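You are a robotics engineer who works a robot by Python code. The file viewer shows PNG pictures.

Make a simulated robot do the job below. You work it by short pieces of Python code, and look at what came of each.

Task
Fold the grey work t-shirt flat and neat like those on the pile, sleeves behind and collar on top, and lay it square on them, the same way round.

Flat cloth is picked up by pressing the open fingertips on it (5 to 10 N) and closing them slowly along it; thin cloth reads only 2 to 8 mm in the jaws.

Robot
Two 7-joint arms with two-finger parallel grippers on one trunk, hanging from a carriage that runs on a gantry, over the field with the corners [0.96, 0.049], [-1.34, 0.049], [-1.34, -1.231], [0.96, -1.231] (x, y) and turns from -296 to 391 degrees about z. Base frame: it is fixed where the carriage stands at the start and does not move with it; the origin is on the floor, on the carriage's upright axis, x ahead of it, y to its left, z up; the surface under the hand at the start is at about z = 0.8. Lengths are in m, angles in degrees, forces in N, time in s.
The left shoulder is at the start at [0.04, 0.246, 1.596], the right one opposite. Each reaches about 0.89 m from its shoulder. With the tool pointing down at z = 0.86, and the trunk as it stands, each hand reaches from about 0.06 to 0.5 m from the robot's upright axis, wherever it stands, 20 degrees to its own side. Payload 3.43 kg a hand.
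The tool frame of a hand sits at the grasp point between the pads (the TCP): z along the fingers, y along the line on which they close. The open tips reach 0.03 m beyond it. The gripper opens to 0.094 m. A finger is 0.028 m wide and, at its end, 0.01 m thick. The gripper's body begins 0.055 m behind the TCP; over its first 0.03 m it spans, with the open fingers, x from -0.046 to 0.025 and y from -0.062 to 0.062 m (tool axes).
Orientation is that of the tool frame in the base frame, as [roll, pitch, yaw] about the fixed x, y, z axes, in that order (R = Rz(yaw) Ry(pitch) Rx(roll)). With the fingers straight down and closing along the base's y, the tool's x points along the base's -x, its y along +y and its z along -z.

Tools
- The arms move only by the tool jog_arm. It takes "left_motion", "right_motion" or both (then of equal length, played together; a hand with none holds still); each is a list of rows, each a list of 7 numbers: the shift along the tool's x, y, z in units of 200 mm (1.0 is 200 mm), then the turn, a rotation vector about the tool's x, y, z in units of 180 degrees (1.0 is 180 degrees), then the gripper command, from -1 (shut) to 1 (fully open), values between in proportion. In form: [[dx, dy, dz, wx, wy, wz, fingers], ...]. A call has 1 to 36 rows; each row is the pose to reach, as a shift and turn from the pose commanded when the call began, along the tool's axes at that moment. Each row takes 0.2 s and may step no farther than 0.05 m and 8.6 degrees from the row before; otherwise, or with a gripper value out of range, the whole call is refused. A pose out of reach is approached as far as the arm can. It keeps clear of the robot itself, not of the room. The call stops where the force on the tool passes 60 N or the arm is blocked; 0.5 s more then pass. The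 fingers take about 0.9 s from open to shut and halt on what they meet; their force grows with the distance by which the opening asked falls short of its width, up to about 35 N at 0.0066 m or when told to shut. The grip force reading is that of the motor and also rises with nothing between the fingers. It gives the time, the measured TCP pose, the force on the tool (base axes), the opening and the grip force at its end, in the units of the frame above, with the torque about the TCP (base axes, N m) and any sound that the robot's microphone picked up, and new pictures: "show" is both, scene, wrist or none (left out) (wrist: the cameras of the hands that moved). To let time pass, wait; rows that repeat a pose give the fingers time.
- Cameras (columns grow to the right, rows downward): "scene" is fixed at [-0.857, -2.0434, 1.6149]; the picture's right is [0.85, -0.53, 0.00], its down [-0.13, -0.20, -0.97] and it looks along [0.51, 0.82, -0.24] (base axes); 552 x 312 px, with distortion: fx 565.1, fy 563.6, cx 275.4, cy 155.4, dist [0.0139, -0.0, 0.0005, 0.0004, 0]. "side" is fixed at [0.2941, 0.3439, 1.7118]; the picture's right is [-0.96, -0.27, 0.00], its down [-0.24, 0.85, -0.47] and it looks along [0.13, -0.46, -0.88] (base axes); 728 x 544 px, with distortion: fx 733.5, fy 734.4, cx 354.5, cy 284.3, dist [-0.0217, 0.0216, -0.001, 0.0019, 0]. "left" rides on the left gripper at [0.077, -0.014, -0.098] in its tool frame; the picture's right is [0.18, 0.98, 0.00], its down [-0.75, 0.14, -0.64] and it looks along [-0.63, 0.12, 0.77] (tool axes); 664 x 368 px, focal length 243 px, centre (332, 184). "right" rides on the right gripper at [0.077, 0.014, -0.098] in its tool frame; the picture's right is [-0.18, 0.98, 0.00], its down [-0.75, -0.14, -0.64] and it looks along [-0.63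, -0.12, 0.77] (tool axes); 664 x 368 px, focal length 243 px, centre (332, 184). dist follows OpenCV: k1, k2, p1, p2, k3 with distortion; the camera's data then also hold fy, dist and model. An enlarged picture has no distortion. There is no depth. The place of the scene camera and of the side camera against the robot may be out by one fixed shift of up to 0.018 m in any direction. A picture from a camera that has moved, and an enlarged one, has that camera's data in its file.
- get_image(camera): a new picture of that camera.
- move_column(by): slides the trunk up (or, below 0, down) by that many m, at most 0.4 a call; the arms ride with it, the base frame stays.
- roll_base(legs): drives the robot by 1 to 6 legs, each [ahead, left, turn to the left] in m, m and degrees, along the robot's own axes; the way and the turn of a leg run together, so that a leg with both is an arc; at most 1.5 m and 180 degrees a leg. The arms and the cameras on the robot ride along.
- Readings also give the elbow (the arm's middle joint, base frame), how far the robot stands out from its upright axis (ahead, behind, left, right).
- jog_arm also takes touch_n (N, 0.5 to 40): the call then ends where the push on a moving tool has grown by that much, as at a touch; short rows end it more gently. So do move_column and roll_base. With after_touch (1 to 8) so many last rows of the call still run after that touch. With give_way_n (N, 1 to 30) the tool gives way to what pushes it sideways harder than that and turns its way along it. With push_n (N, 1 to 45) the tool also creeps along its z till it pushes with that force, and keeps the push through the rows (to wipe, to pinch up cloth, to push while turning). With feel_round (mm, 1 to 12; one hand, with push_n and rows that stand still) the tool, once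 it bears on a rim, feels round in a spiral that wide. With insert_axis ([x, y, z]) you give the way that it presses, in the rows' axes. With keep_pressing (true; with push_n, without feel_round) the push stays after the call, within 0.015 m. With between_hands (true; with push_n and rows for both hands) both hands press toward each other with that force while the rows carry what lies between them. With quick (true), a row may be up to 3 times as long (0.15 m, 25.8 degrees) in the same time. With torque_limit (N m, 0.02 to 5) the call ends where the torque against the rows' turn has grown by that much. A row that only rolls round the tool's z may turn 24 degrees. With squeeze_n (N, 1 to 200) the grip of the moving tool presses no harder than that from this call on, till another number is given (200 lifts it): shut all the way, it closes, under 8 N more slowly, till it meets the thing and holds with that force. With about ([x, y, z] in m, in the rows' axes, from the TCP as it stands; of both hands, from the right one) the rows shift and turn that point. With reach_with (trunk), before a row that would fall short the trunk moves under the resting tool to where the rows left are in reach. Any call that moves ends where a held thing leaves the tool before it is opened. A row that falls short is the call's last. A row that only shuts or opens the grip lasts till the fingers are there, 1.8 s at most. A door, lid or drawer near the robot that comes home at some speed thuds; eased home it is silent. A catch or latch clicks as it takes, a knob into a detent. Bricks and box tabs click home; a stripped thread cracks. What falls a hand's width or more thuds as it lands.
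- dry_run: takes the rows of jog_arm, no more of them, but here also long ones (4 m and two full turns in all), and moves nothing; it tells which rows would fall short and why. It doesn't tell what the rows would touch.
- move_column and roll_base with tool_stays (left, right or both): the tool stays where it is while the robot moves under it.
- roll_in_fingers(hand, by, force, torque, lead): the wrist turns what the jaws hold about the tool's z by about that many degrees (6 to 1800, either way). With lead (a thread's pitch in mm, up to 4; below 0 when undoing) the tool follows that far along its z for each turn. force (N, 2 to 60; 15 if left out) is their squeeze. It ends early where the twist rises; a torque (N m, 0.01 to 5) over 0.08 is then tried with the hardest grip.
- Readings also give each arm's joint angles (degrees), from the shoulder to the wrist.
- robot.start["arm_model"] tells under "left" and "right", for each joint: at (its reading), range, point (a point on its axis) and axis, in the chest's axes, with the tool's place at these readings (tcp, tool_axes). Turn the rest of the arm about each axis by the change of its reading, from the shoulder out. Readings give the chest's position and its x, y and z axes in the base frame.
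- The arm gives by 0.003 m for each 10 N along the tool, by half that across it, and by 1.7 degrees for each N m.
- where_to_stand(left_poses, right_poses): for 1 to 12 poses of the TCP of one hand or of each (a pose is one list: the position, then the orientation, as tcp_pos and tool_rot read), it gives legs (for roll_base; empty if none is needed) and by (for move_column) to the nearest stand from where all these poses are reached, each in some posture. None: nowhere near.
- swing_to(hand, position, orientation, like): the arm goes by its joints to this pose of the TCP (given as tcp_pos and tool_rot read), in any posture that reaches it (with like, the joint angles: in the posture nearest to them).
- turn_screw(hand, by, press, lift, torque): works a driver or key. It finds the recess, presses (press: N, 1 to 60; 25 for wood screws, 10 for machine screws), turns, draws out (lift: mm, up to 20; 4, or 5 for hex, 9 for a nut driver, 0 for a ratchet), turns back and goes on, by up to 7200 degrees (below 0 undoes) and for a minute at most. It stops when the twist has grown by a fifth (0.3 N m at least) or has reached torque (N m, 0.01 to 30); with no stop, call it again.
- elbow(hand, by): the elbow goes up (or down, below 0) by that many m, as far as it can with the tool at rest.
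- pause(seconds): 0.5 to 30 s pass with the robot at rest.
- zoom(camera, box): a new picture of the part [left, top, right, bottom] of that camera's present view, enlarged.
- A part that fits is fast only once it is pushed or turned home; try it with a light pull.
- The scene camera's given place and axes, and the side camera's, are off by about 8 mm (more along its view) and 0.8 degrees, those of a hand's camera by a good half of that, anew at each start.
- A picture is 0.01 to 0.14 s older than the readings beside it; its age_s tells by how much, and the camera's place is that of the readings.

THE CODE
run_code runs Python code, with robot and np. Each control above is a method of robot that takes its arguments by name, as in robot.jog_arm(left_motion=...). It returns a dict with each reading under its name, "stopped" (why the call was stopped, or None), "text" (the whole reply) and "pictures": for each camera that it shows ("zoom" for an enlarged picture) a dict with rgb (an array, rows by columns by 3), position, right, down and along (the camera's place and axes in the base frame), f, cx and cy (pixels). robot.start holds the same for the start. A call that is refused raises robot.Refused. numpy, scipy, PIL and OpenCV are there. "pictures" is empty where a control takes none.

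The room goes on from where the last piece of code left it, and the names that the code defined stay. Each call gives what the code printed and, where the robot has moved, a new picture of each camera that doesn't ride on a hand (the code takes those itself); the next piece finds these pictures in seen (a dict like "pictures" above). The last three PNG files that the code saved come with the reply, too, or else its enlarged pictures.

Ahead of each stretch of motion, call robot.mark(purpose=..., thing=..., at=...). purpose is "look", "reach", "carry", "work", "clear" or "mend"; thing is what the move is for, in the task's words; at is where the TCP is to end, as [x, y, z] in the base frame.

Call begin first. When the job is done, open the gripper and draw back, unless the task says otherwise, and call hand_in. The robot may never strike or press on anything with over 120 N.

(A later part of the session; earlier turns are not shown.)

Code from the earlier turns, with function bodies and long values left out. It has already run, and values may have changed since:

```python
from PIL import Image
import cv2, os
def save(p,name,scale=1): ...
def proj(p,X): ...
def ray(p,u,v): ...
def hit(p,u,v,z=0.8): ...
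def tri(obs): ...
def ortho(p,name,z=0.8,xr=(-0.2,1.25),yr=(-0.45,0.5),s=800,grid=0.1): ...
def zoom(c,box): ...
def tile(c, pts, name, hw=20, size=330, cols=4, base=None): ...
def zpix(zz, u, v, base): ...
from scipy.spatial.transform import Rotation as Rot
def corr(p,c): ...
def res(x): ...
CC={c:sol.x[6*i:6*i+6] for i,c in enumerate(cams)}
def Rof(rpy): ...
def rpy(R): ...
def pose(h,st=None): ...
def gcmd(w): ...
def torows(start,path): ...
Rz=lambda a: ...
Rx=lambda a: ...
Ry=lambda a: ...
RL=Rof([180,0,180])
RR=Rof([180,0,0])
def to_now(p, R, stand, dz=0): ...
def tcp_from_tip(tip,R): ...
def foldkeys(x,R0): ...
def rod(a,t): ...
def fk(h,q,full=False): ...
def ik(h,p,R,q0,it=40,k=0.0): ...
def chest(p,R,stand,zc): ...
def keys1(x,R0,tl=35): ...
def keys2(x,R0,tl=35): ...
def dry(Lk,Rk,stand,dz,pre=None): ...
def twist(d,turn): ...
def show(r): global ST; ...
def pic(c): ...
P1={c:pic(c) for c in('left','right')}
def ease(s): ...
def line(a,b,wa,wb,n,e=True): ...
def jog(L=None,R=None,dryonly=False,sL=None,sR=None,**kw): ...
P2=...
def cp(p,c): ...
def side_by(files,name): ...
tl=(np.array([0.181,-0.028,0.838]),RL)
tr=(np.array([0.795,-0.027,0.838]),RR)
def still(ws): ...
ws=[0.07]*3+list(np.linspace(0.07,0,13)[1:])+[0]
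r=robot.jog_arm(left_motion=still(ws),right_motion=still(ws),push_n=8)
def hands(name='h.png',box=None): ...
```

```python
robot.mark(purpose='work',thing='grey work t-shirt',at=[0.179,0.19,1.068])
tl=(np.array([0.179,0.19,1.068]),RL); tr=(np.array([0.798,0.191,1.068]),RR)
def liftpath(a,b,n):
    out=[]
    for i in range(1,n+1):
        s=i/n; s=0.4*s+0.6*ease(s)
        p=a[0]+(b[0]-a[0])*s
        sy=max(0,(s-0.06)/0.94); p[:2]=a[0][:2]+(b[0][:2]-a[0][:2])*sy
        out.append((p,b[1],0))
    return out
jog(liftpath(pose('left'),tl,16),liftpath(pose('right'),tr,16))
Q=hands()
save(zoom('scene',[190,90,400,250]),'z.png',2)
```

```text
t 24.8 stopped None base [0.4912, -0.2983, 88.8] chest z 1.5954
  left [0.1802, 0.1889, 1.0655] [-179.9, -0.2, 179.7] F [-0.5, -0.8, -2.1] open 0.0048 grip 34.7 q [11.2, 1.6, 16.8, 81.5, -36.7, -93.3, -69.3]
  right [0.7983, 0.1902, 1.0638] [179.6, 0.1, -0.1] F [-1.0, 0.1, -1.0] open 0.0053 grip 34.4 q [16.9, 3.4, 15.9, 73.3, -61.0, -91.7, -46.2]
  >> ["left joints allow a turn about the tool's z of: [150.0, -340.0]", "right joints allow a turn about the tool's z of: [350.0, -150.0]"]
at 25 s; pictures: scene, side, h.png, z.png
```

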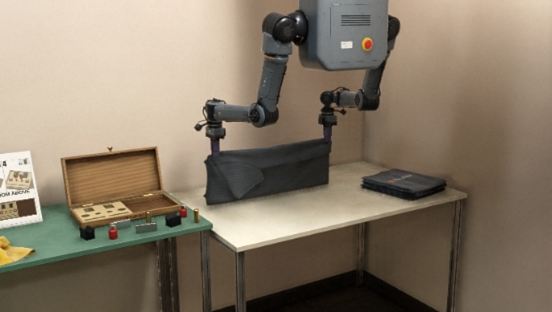

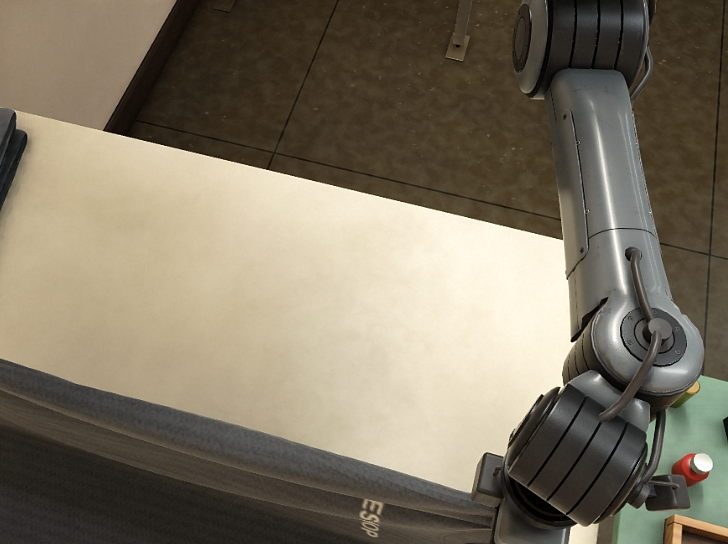

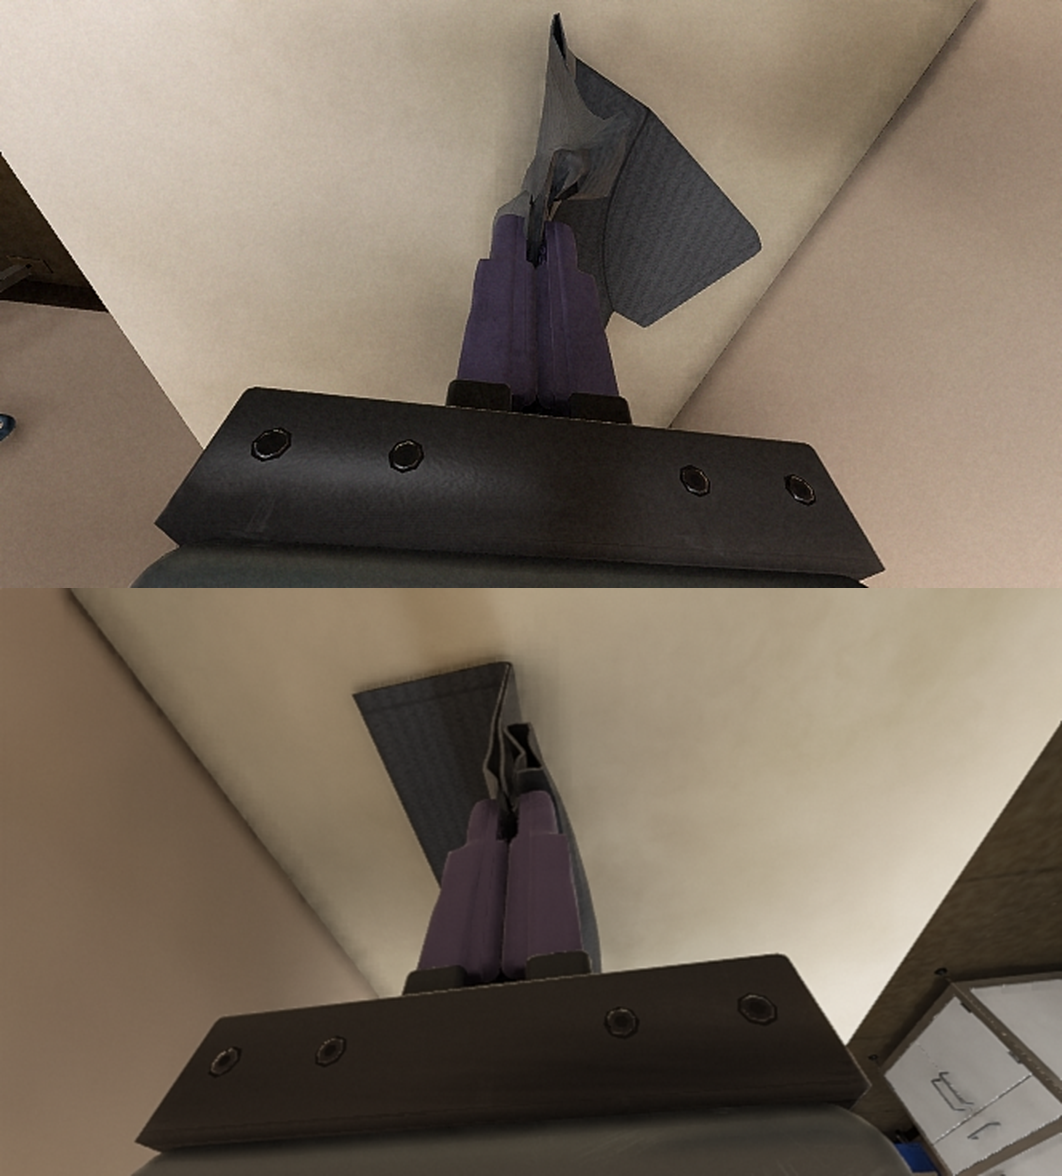

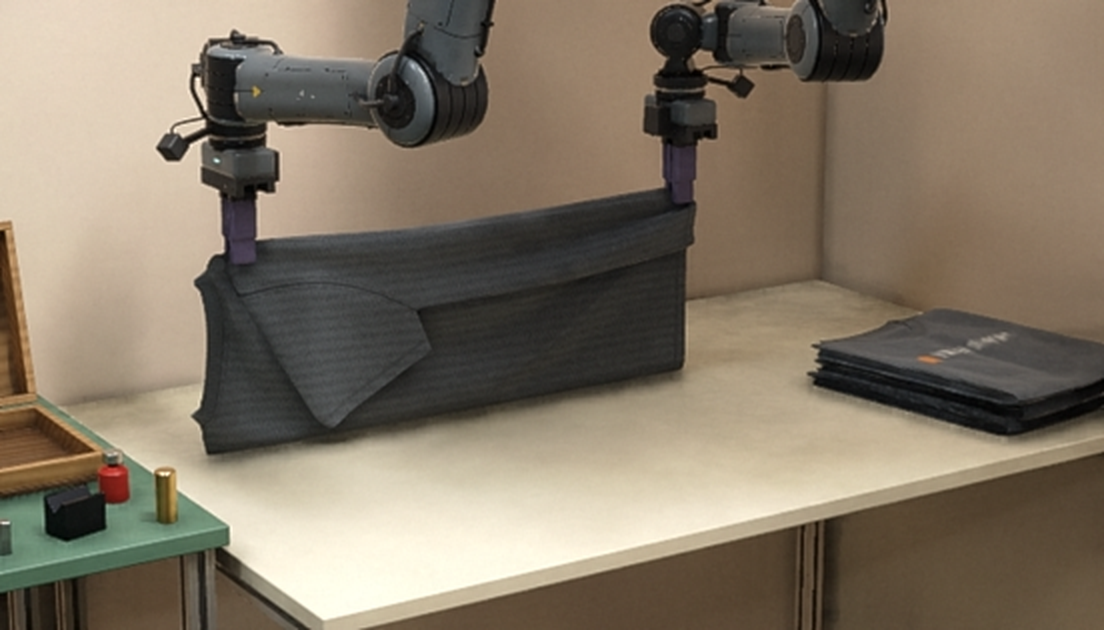

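```python
save(zoom('right',[260,30,400,150]),'z1.png',1.5)
save(zoom('scene',[200,145,290,208]),'z2.png',2)
save(zoom('scene',[265,130,355,195]),'z3.png',2)
print(hit(cp(Q['right'],'right'),354/1.6,(695-588)/1.6,0.803),hit(cp(Q['right'],'right'),511/1.6,(663-588)/1.6,0.803),hit(cp(Q['left'],'left'),761/1.6,246/1.6,0.803),hit(cp(Q['left'],'left'),612/1.6,312/1.6,0.803))
```

```text
[0.8134 0.3343 0.803 ] [0.8118 0.1986 0.803 ] [0.2818 0.4619 0.803 ] [0.4023 0.3311 0.803 ]
at 26 s; pictures: z1.png, z2.png, z3.png
```

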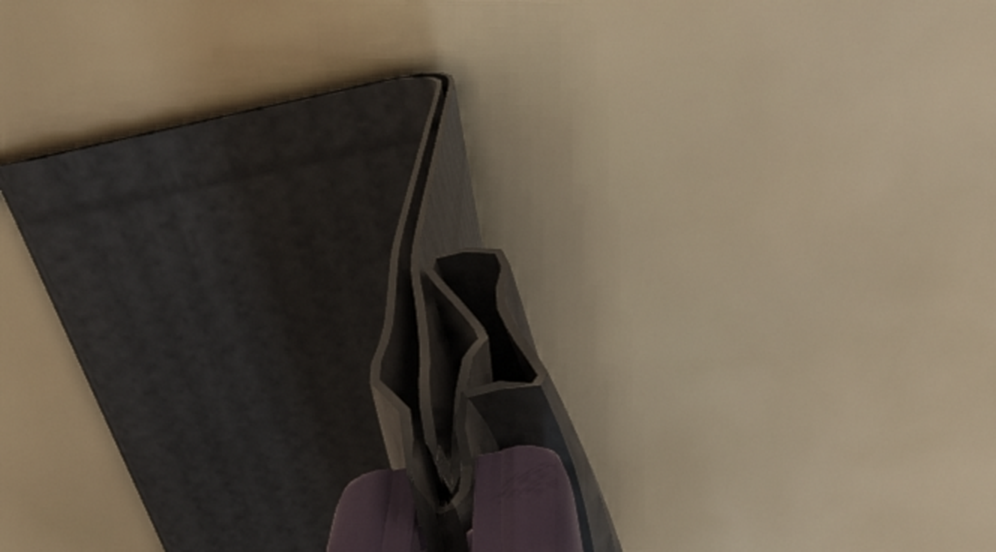

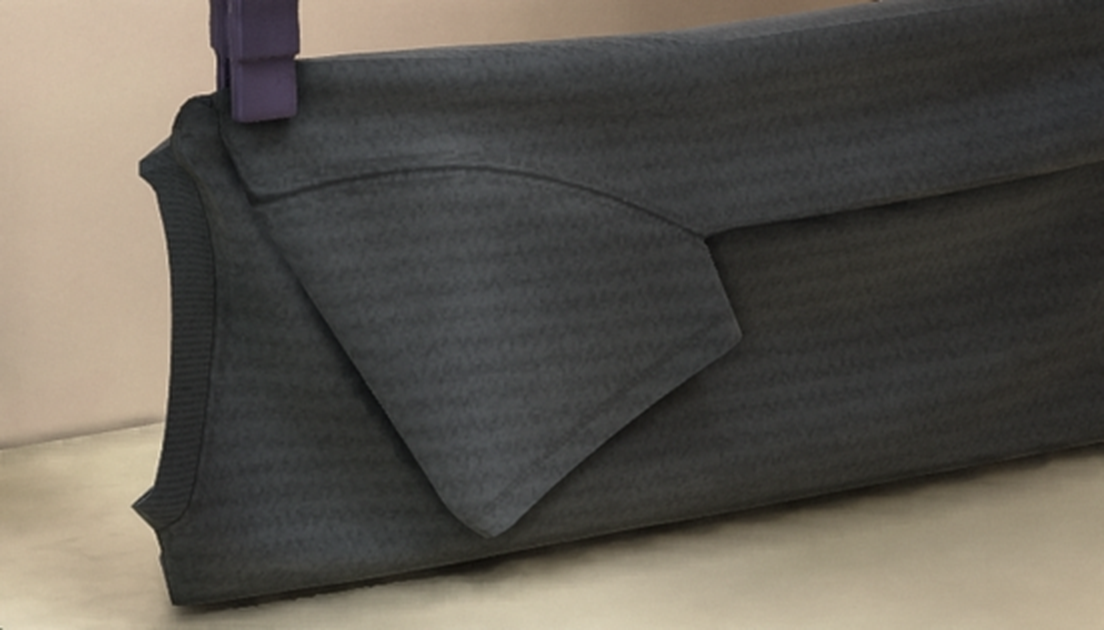

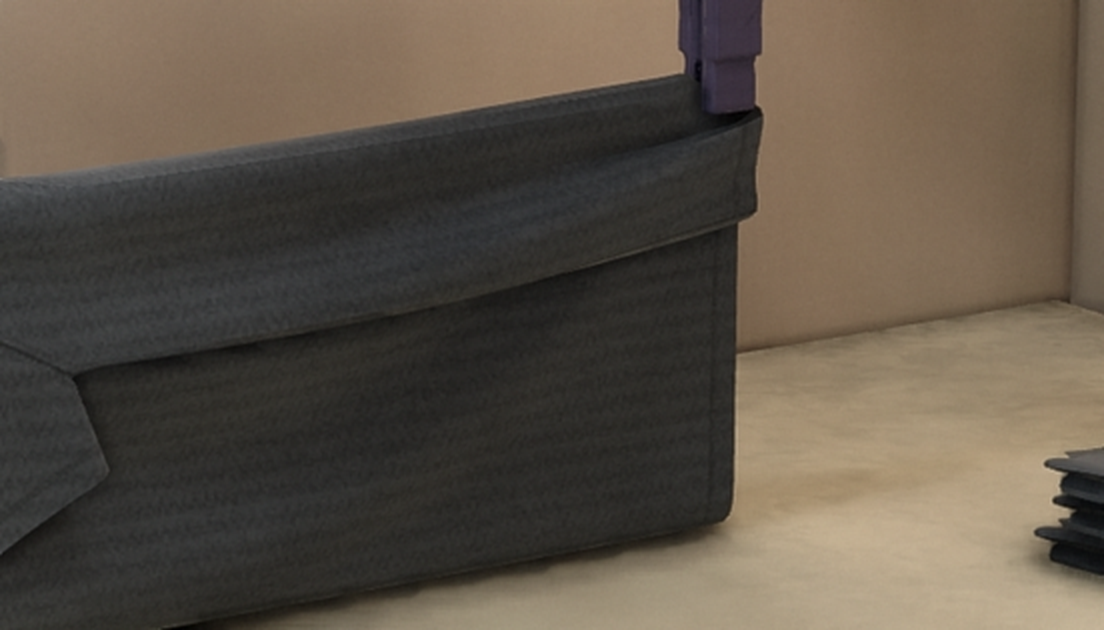

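```python
def tipof(ps): return ps[0]+ps[1].apply([0,0,0.03])
def laypath(a,R0,tip1,axis,tilt,n,drag=0.02):
    t0=tipof(a); tip1=np.array(tip1,float); d=tip1-t0; hd=d.copy(); hd[2]=0; Lh=np.linalg.norm(hd); u=hd/Lh
    out=[]
    for i in range(1,n+1):
        s=i/n; s=0.5*s+0.5*ease(s)
        h=s*Lh; f=min(1,h/(Lh-drag))
        tip=t0+u*h; tip[2]=t0[2]+d[2]*f
        R=Rot.from_rotvec(np.radians(tilt*ease(min(1,max(0,(s-0.15)/0.75))))*np.array(axis,float))*R0
        out.append((tcp_from_tip(tip,R),R,0))
    return out
L=laypath(pose('left'),RL,[0.179,-0.048,0.816],[1,0,0],40,22); R=laypath(pose('right'),RR,[0.798,-0.047,0.816],[1,0,0],40,22)
t=jog(L,R,dryonly=True)
if 'every row' in t:
    robot.mark(purpose='work',thing='grey work t-shirt',at=list(map(float,L[-1][0])))
    jog(L,R)
    Q=hands()
    save(zoom('scene',[190,130,400,250]),'z.png',2)
```

```text
every row is in reach
t 31.0 stopped None base [0.4912, -0.2983, 88.8] chest z 1.5958
  left [0.1795, -0.0675, 0.8385] [140.1, 0.1, -179.8] F [-1.5, 1.9, -0.1] open 0.0046 grip 33.9 q [-29.0, 10.6, -4.8, 67.0, 1.4, 2.1, -77.3]
  right [0.7986, -0.0659, 0.8387] [-139.9, -0.3, 0.0] F [-0.8, 1.6, 0.4] open 0.0048 grip 35.1 q [-24.2, 21.3, -26.6, 66.1, 14.8, -0.6, -60.9]
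  >> ["left joints allow a turn about the tool's z of: [190.0, -120.0]", "right joints allow a turn about the tool's z of: [180.0, -190.0]"]
at 31 s; pictures: scene, side, h.png, z.png
```

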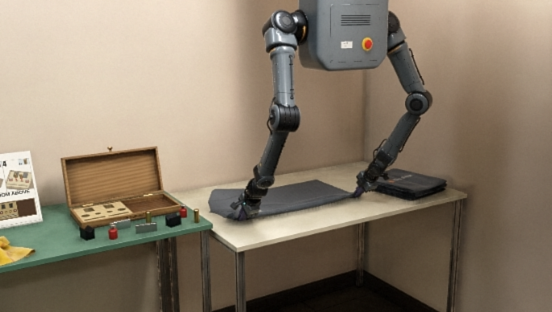

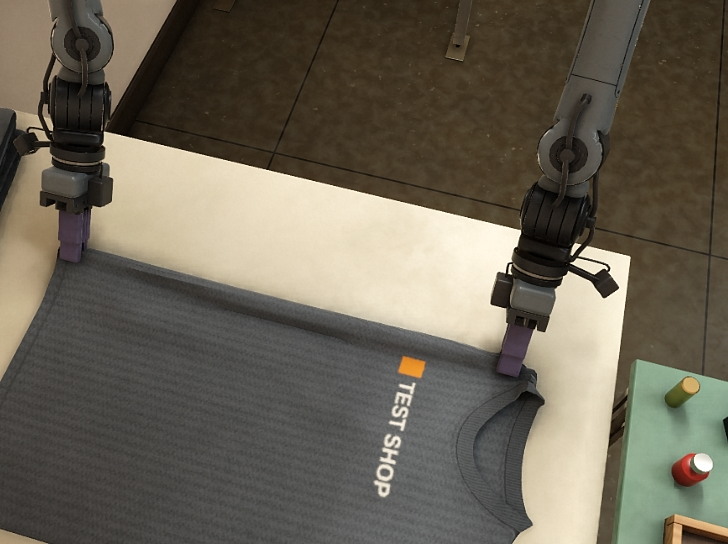

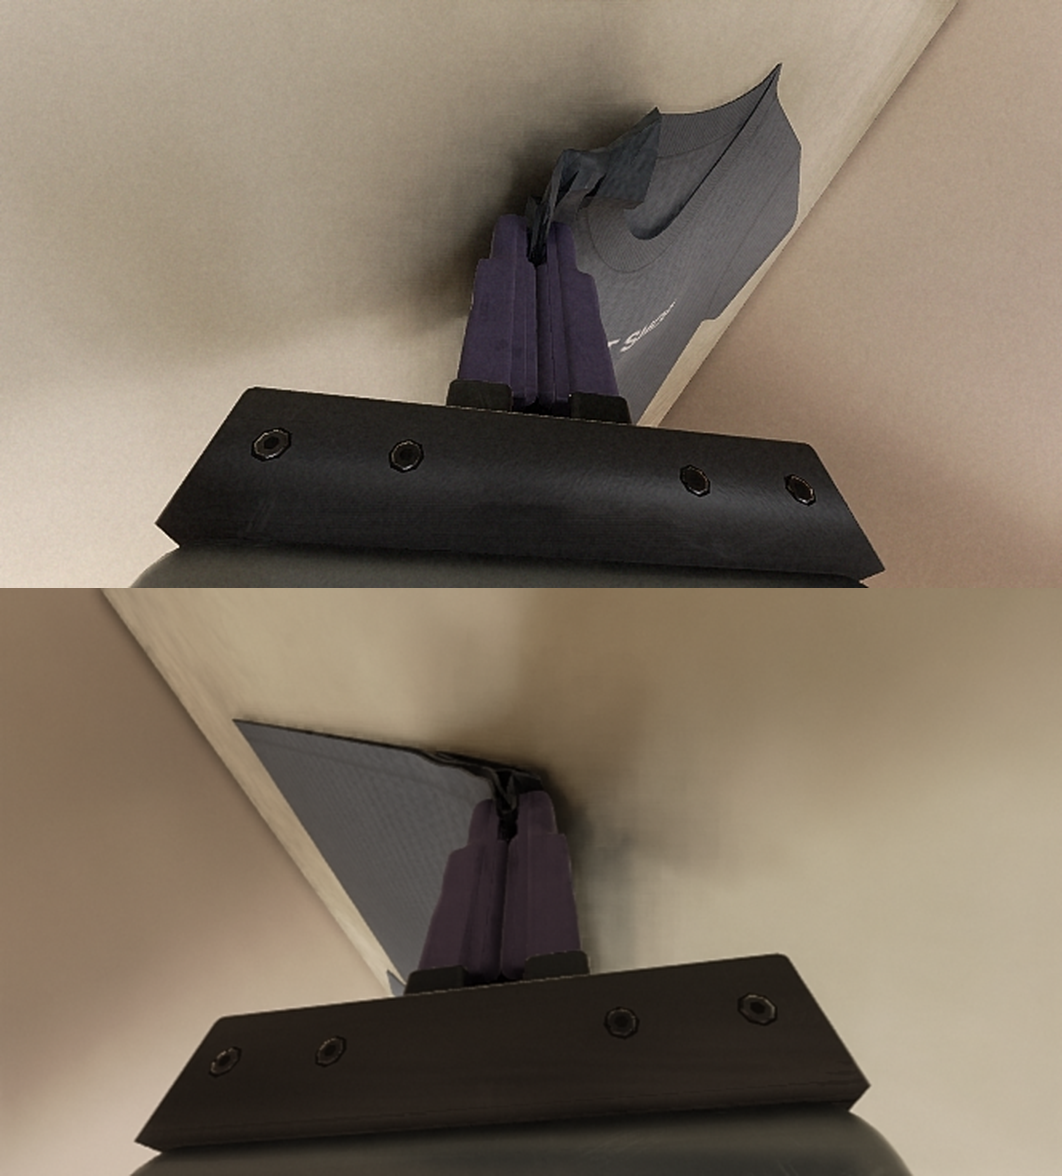

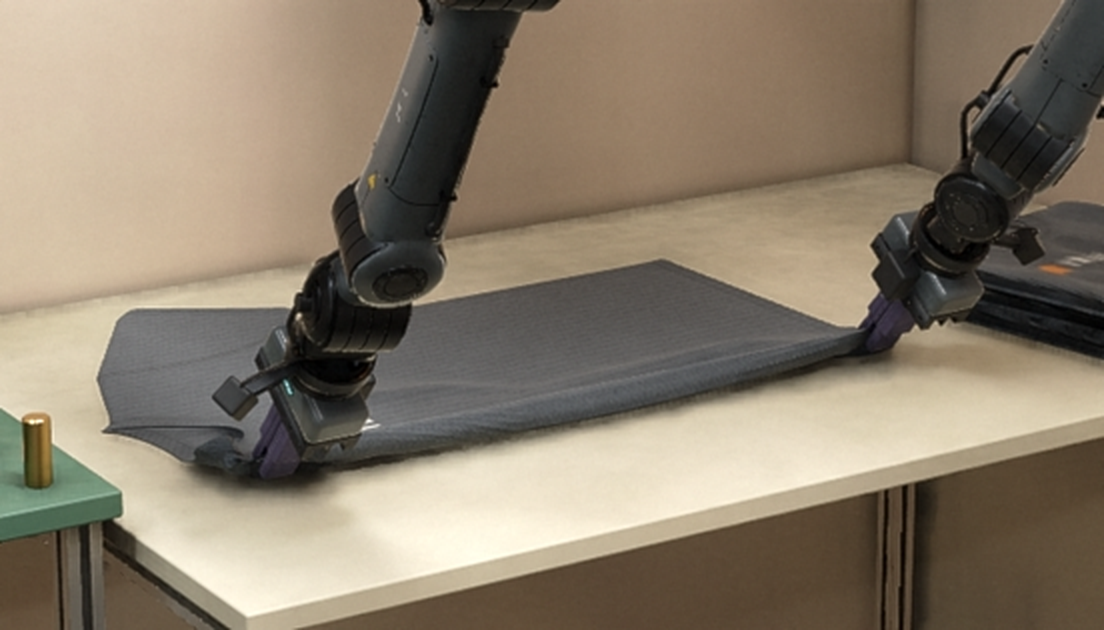

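```python
def release(a,out,R1,end,w=0.028,wend=0.07,nup=7):
    # open with the lower finger still, slide out, then rise and come upright
    p,R=a; out=np.array(out,float); y=R.apply([0,1,0]); y=y if y[2]>0 else -y
    p1=p+y*(w-0.005)/2
    P=[(p+y*0.003,R,0.014),(p1,R,w),(p1,R,w)]
    for d,h in [(0.008,0.002),(0.022,0.007),(0.04,0.015),(0.055,0.028)]:
        P.append((p1+out*d+[0,0,h],R,w))
    P+=line((P[-1][0],R),(np.array(end,float),R1),w,wend,nup)
    return P
L=release(pose('left'),[0,-1,0],RL,[0.181,-0.07,0.93]); R=release(pose('right'),[0,-1,0],RR,[0.795,-0.07,0.93])
t=jog(L,R,dryonly=True)
if 'every row' in t:
    robot.mark(purpose='clear',thing='grey work t-shirt',at=[0.181,-0.07,0.93])
    jog(L,R)
    Q=hands()
    save(zoom('scene',[190,160,390,250]),'z.png',2)
    ortho(cp(pic('side'),'side'),'o1.png',z=0.806,xr=(0.05,0.9),yr=(-0.2,0.35),s=1400,grid=0.05)
```

```text
every row is in reach
t 34.3 stopped None base [0.4912, -0.2983, 88.8] chest z 1.596
  left [0.1813, -0.0699, 0.9302] [179.6, -0.1, -179.9] F [-0.6, -1.4, 0.7] open 0.0696 grip 0.0 q [-28.6, 10.2, 6.7, 95.2, -28.6, -64.1, -63.7]
  right [0.7955, -0.0703, 0.9299] [180.0, 0.0, 0.0] F [1.2, 0.3, 0.0] open 0.0696 grip 0.0 q [-23.3, 24.7, -8.1, 93.3, -39.2, -59.1, -38.0]
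  >> ["left joints allow a turn about the tool's z of: [190.0, -80.0]", "right joints allow a turn about the tool's z of: [130.0, -220.0]"]
at 34 s; pictures: scene, side, h.png, z.png, o1.png
```

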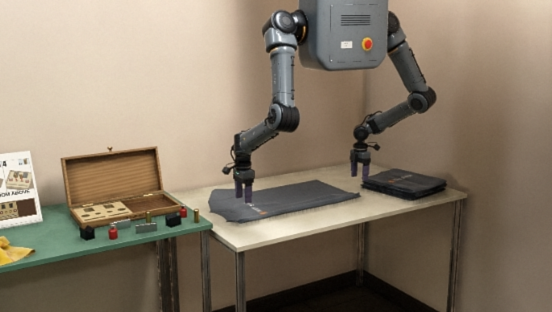

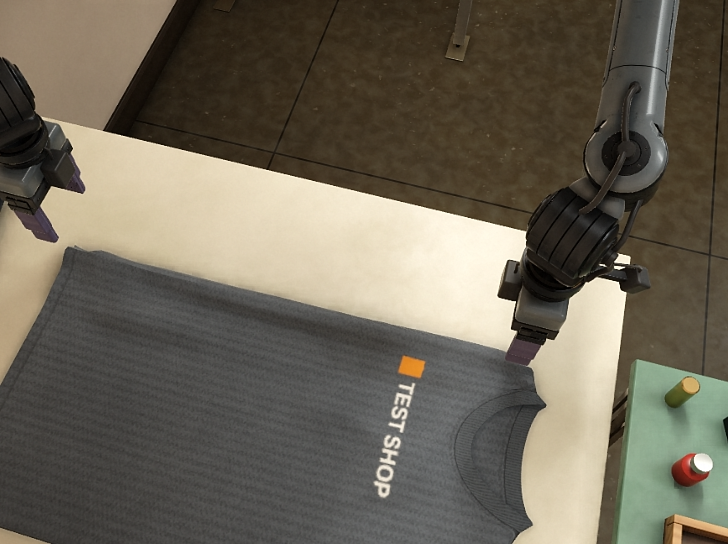

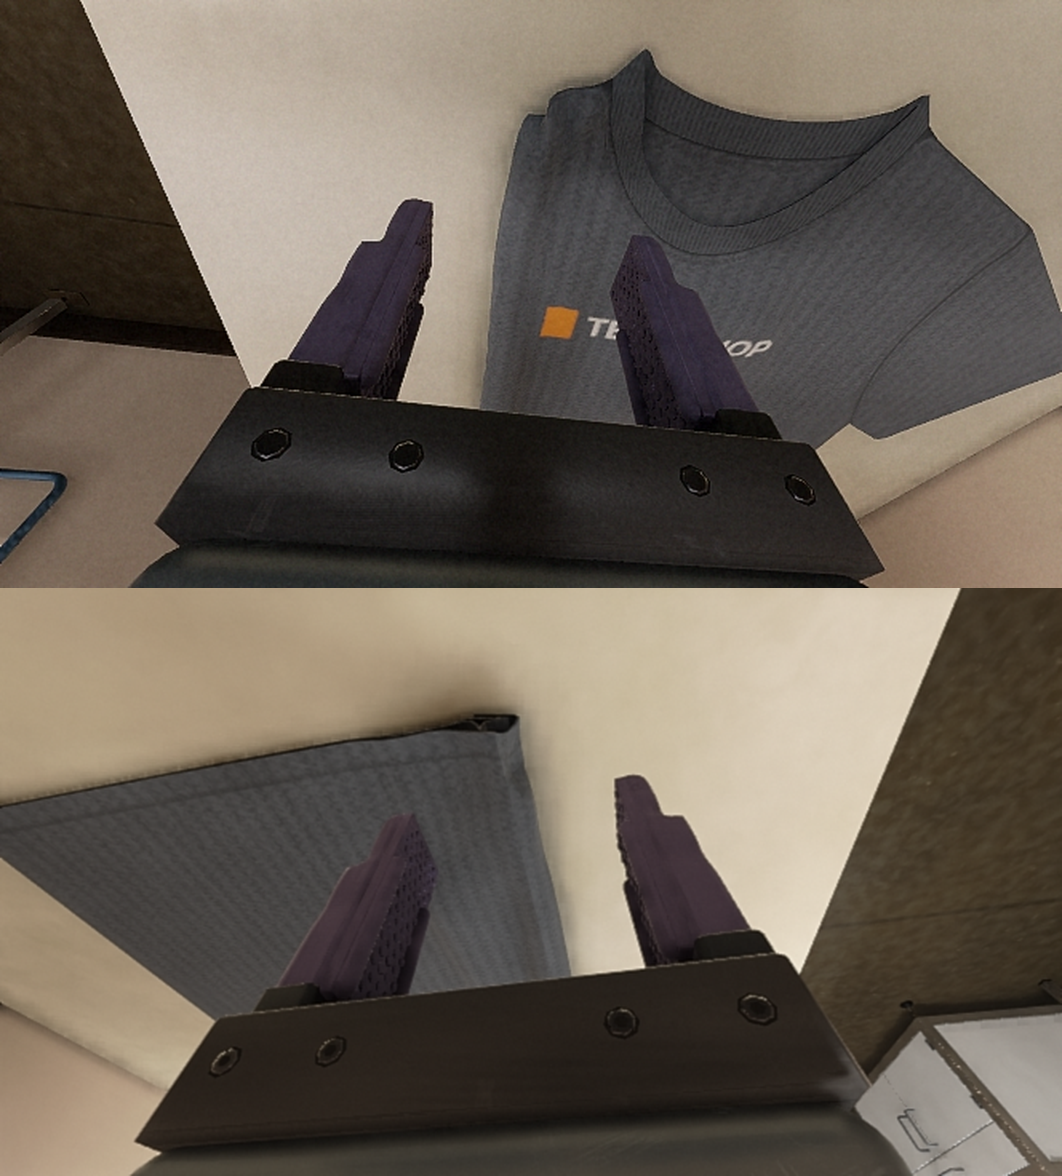

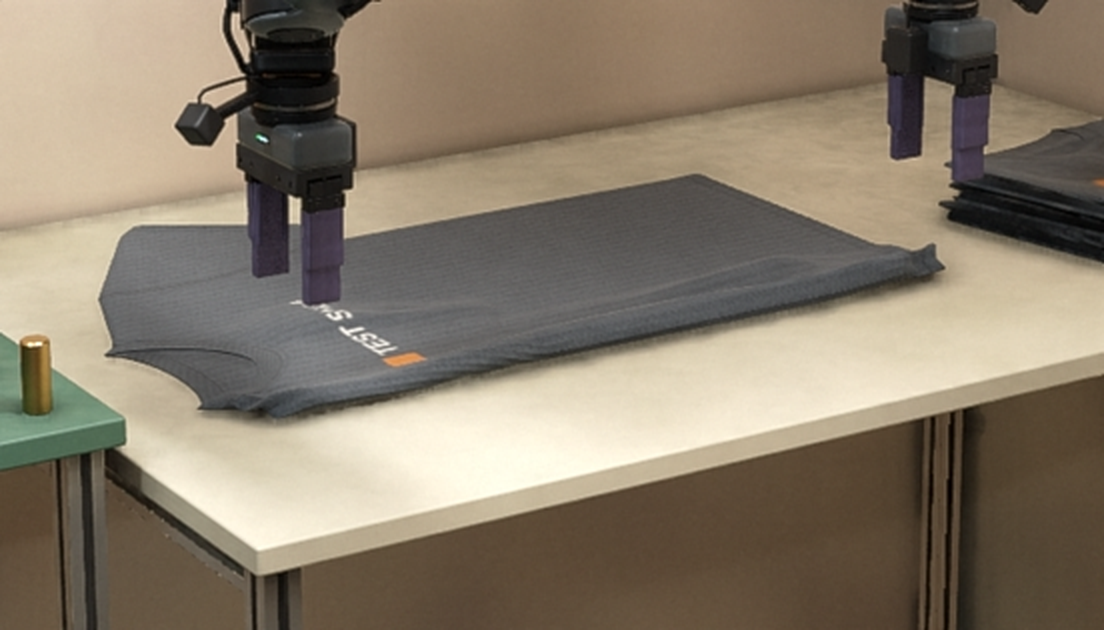

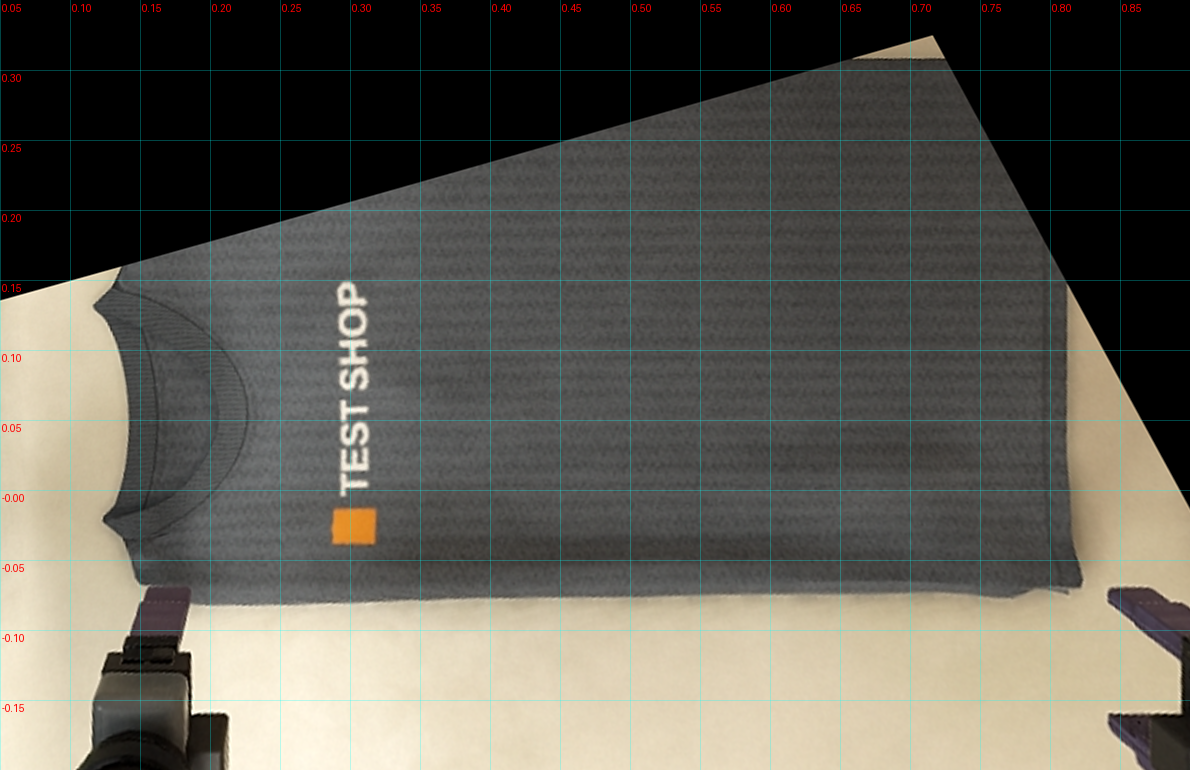

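```python
save(zoom('right',[240,50,370,130]),'z1.png',1.5)
save(zoom('scene',[300,180,380,215]),'z2.png',2)
for n,p,c,uv in [('colN',Q['left'],'left',(646/1.6,49/1.6)),('colF',Q['left'],'left',(929/1.6,96/1.6)),('shF',Q['left'],'left',(1030/1.6,228/1.6)),('apF',Q['left'],'left',(850/1.6,424/1.6)),('edge',Q['left'],'left',(510/1.6,170/1.6)),('edge',Q['left'],'left',(482/1.6,400/1.6)),('hem',Q['right'],'right',(2/1.6,(805-588)/1.6)),('hem',Q['right'],'right',(300/1.6,(750-588)/1.6)),('edge',Q['right'],'right',(568/1.6,(970-588)/1.6))]:
    print(n,hit(cp(p,c),*uv,0.804).round(4))
ortho(cp(zoom('scene',[190,160,390,250]),'scene'),'o2.png',z=0.804,xr=(0.05,0.9),yr=(-0.2,0.5),s=1200,grid=0.05)
```

```text
colN [ 0.12   -0.0226  0.804 ]
colF [0.1132 0.133  0.804 ]
shF [0.1705 0.2662 0.804 ]
apF [0.3995 0.3107 0.804 ]
edge [ 0.1919 -0.0793  0.804 ]
edge [ 0.4201 -0.0727  0.804 ]
hem [0.8147 0.2629 0.804 ]
hem [0.8117 0.0584 0.804 ]
edge [ 0.5815 -0.0674  0.804 ]
at 34 s; pictures: z1.png, z2.png, o2.png
```

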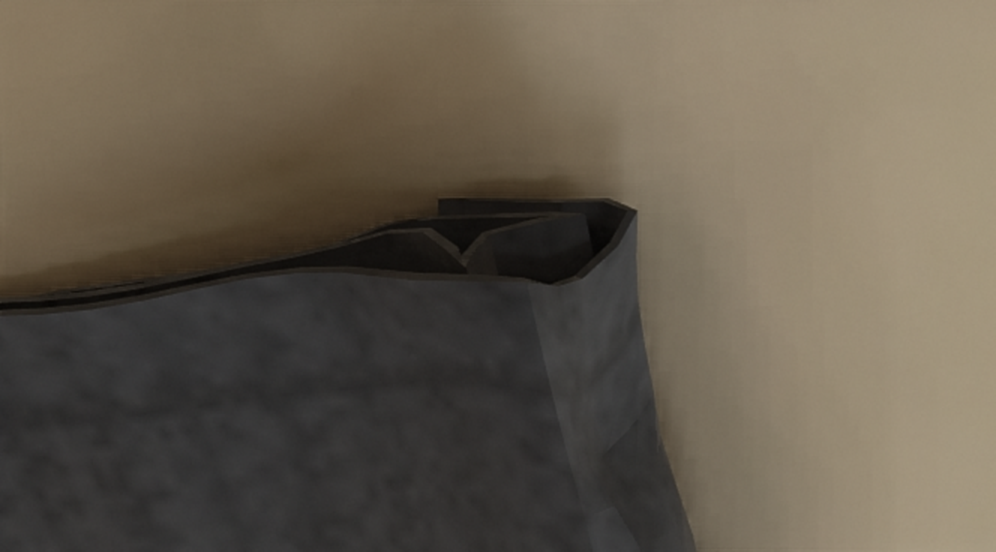

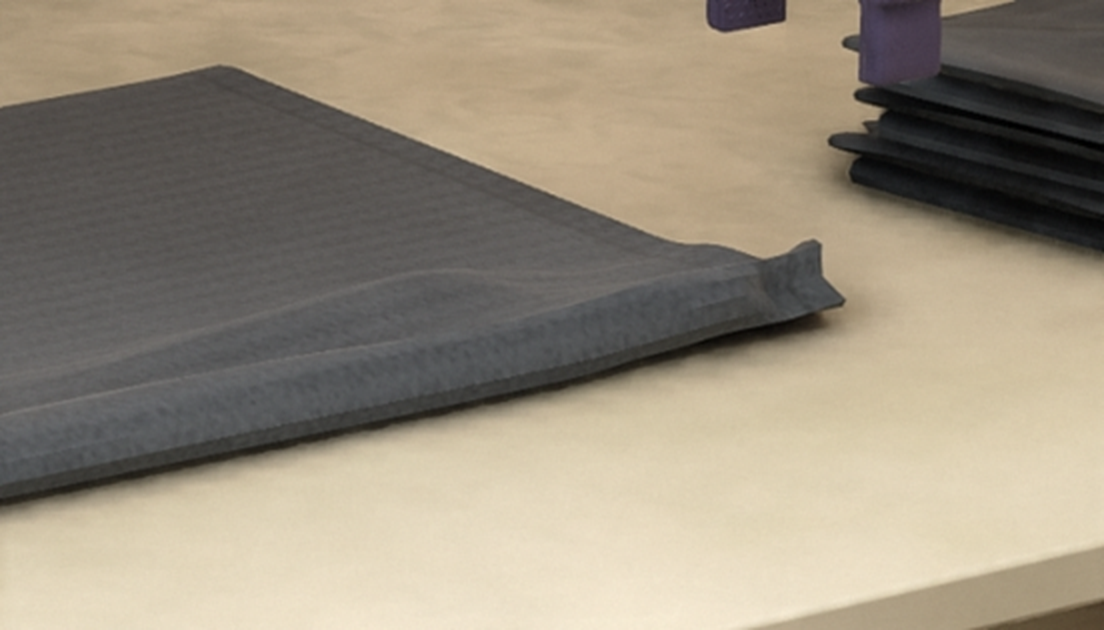

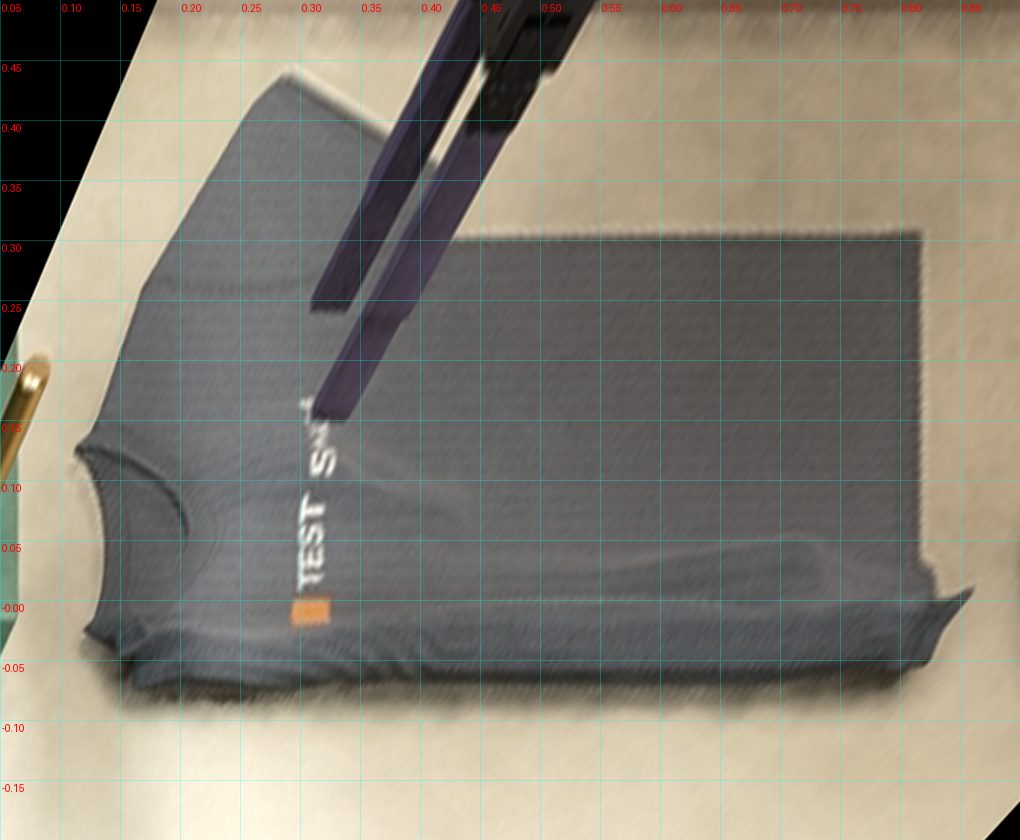

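```python
robot.mark(purpose='reach',thing='grey work t-shirt',at=[0.181,0.204,0.833])
r=robot.roll_base(legs=[[0.265,0.008,0]]); show(r)
P3=hands('tmp/h.png')
ortho(cp(P3['left'],'left'),'tmp/a.png',z=0.803,xr=(0.08,0.38),yr=(-0.1,0.35),s=1800,grid=0.05)
ortho(cp(P3['right'],'right'),'tmp/b.png',z=0.803,xr=(0.6,0.9),yr=(-0.1,0.35),s=1800,grid=0.05)
side_by(['tmp/a.png','tmp/b.png'],'o1.png')
for f in('tmp/a.png','tmp/b.png','tmp/h.png'): os.remove(f)
def k2(x,R0,tl=40):
    K=[]
    for tip,tilt in [((x,0.205,0.80),0),((x,0.10,0.91),0),((x,-0.01,1.03),0),((x,0.11,0.91),-tl*0.6),((x,0.222,0.815),-tl),((x,0.285,0.85),-tl),((x,0.22,0.92),0)]:
        R=Rx(tilt)*R0; K.append((tcp_from_tip(tip,R),R,0))
    return K
for tl in (40,35,30): jog(k2(0.181,RL,tl),k2(0.791,RR,tl),dryonly=True)
```

```text
t 36.4 stopped None base [0.4894, -0.0305, 88.7] chest z 1.596
  left [0.1797, 0.1972, 0.9303] [179.7, -0.1, 180.0] F [-1.0, -0.9, 0.0] open 0.0696 grip 0.1 q [-28.6, 10.1, 6.8, 95.2, -28.6, -64.2, -63.7]
  right [0.7933, 0.1956, 0.9299] [-179.9, 0.1, -0.2] F [1.7, 1.1, 1.3] open 0.0696 grip 0.0 q [-23.3, 24.7, -8.1, 93.3, -39.2, -59.1, -38.0]
left hand would fall short: row 5, 6 (row 5: the arm is stretched; short by 0.004 m and 0.0 degrees; another posture of the arm reaches the last pose; with reach_with the robot looks for a place from which the rows are in reach)
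right hand would fall short: row 5, 6 (row 5: the arm is stretched; short by 0.008 m and 1.0 degrees; another posture of the arm reaches the last pose; with reach_with the robot looks for a place from which the rows are in reach)
every row is in reach
every row is in reach
at 36 s; pictures: scene, side, o1.png
```

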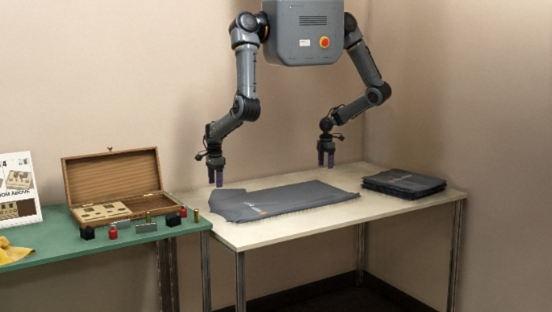

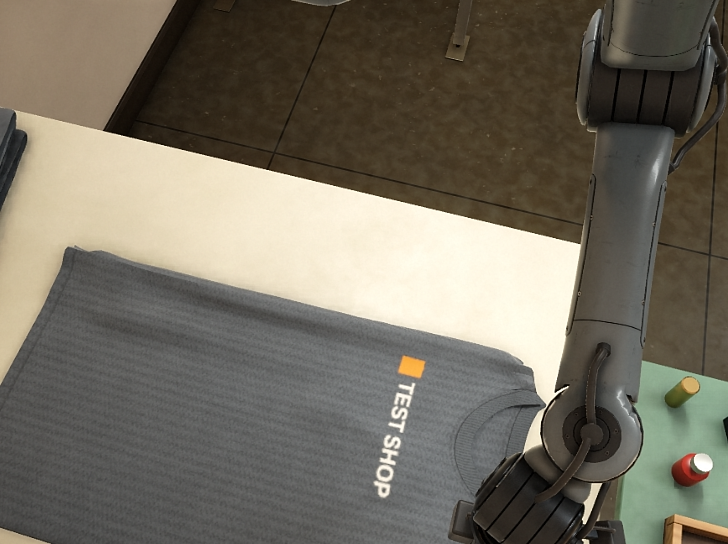

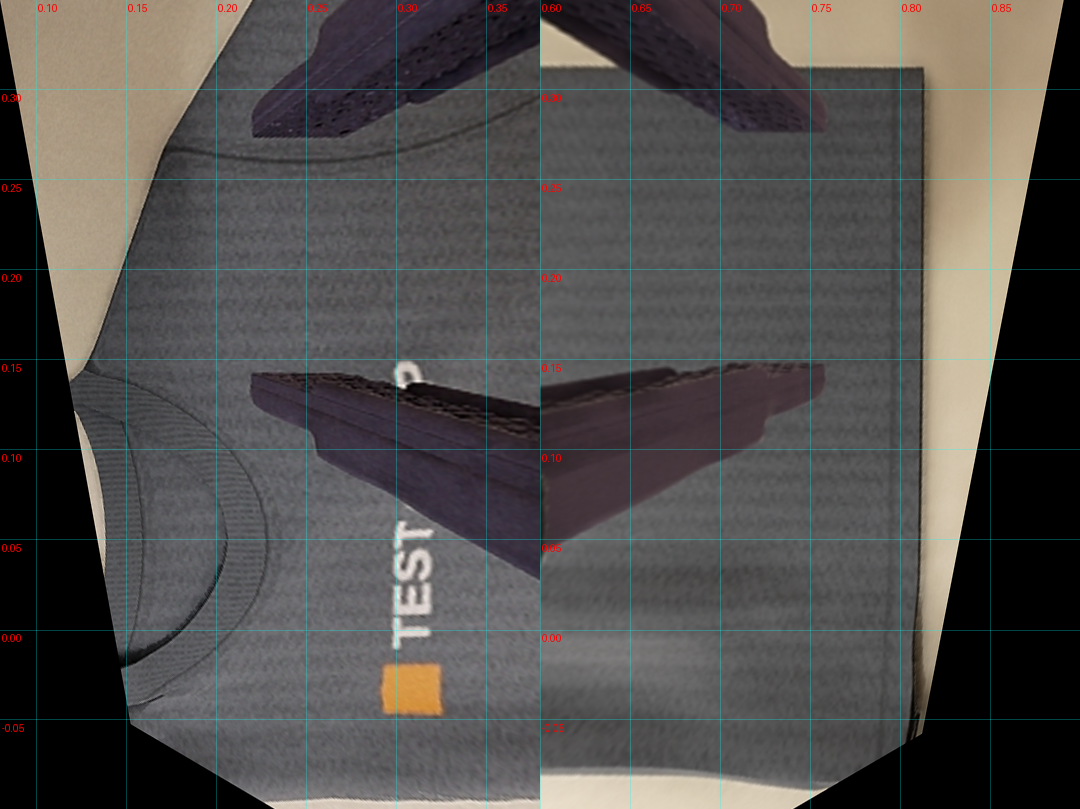

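```python
tl=(np.array([0.181,0.204,0.8345]),RL); tr=(np.array([0.792,0.206,0.8345]),RR)
jog(line(pose('left'),tl,0.07,0.07,7),line(pose('right'),tr,0.07,0.07,7))
ws=[0.07]*5+list(np.linspace(0.07,0,11)[1:])
r=robot.jog_arm(left_motion=still(ws),right_motion=still(ws),push_n=8); show(r)
Q=hands(box=[166,40,498,224])
```

```text
t 38.3 stopped None base [0.4894, -0.03, 88.7] chest z 1.596
  left [0.1809, 0.2042, 0.8347] [179.7, -0.1, 180.0] F [-1.3, -0.1, 1.1] open 0.0696 grip 0.0 q [-18.2, 13.3, -3.7, 70.7, -17.6, -49.7, -67.4]
  right [0.792, 0.2064, 0.8343] [-179.9, 0.1, -0.2] F [0.8, -0.7, 2.7] open 0.0696 grip 0.0 q [-11.9, 22.8, -20.5, 68.6, -24.1, -46.0, -47.4]
  >> ["left joints allow a turn about the tool's z of: [220.0, -90.0]", "right joints allow a turn about the tool's z of: [130.0, -220.0]"]
t 48.8 stopped None base [0.4894, -0.03, 88.7] chest z 1.5961
  left [0.181, 0.206, 0.8325] [-179.7, 0.1, 179.7] F [0.0, -3.4, 8.6] open 0.0067 grip 4.4 q [-17.3, 13.3, -3.9, 69.5, -18.2, -49.8, -67.3]
  right [0.792, 0.2067, 0.8328] [-179.7, 0.1, 0.2] F [-0.1, 0.8, 7.6] open 0.007 grip 4.2 q [-11.7, 22.9, -20.9, 68.2, -23.8, -45.5, -47.7]
at 49 s; pictures: scene, side, h.png
```

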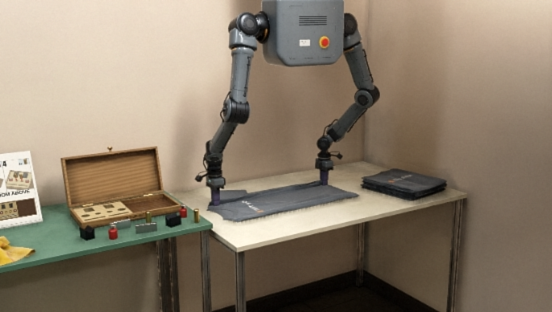

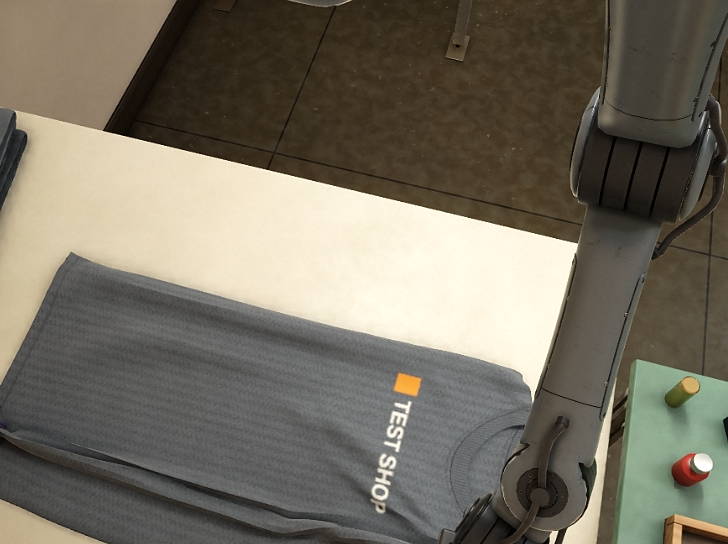

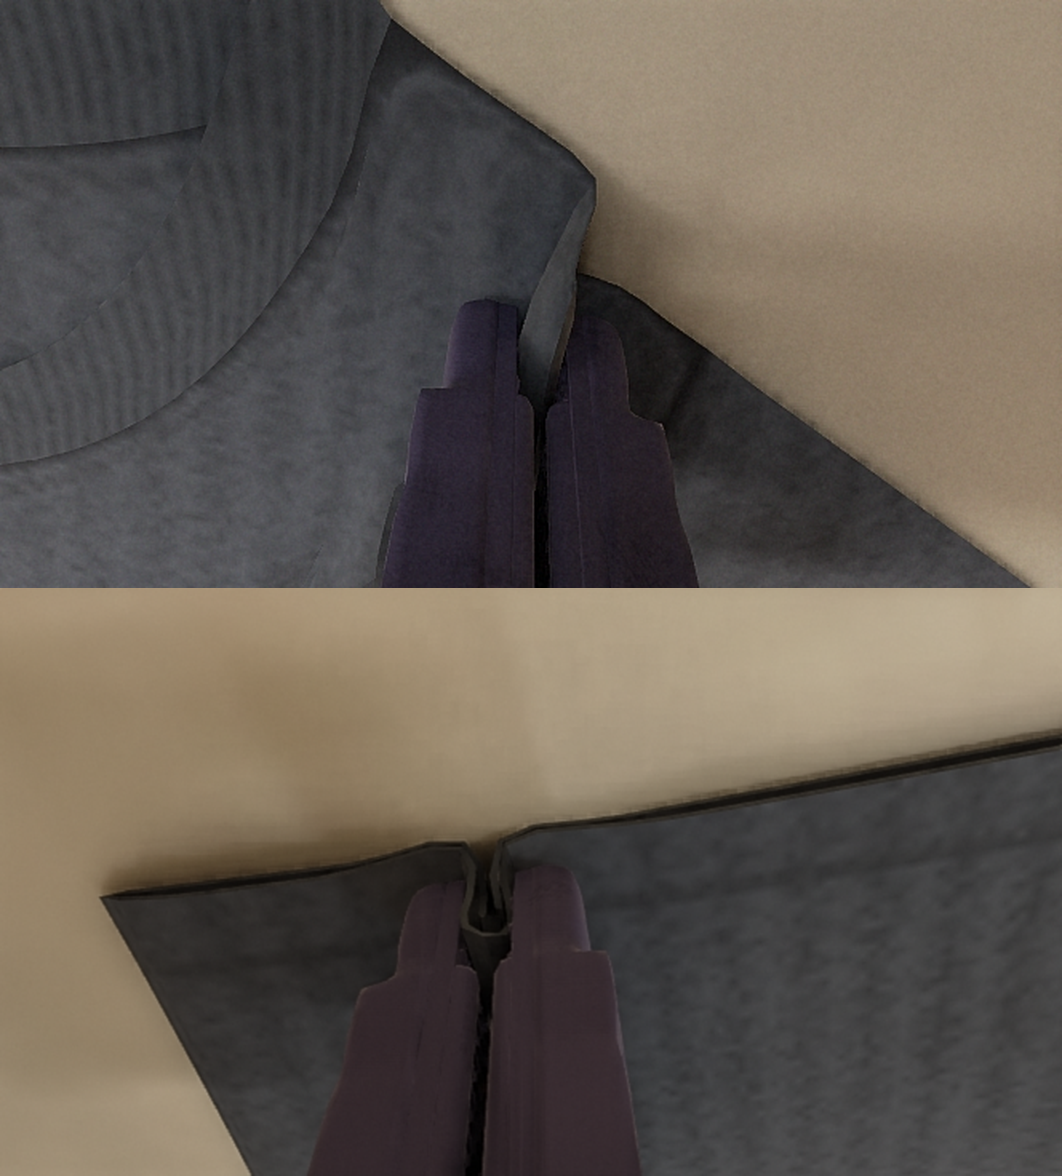

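```python
ortho(cp(pic('side'),'side'),'o1.png',z=0.806,xr=(0.05,0.9),yr=(-0.2,0.35),s=1400,grid=0.05)
save(zoom('scene',[190,160,390,250]),'z.png',2)
r=robot.get_image(camera='left'); print(r['text'][:900])
```

```text
taken
at 49 s; pictures: o1.png, z.png
```

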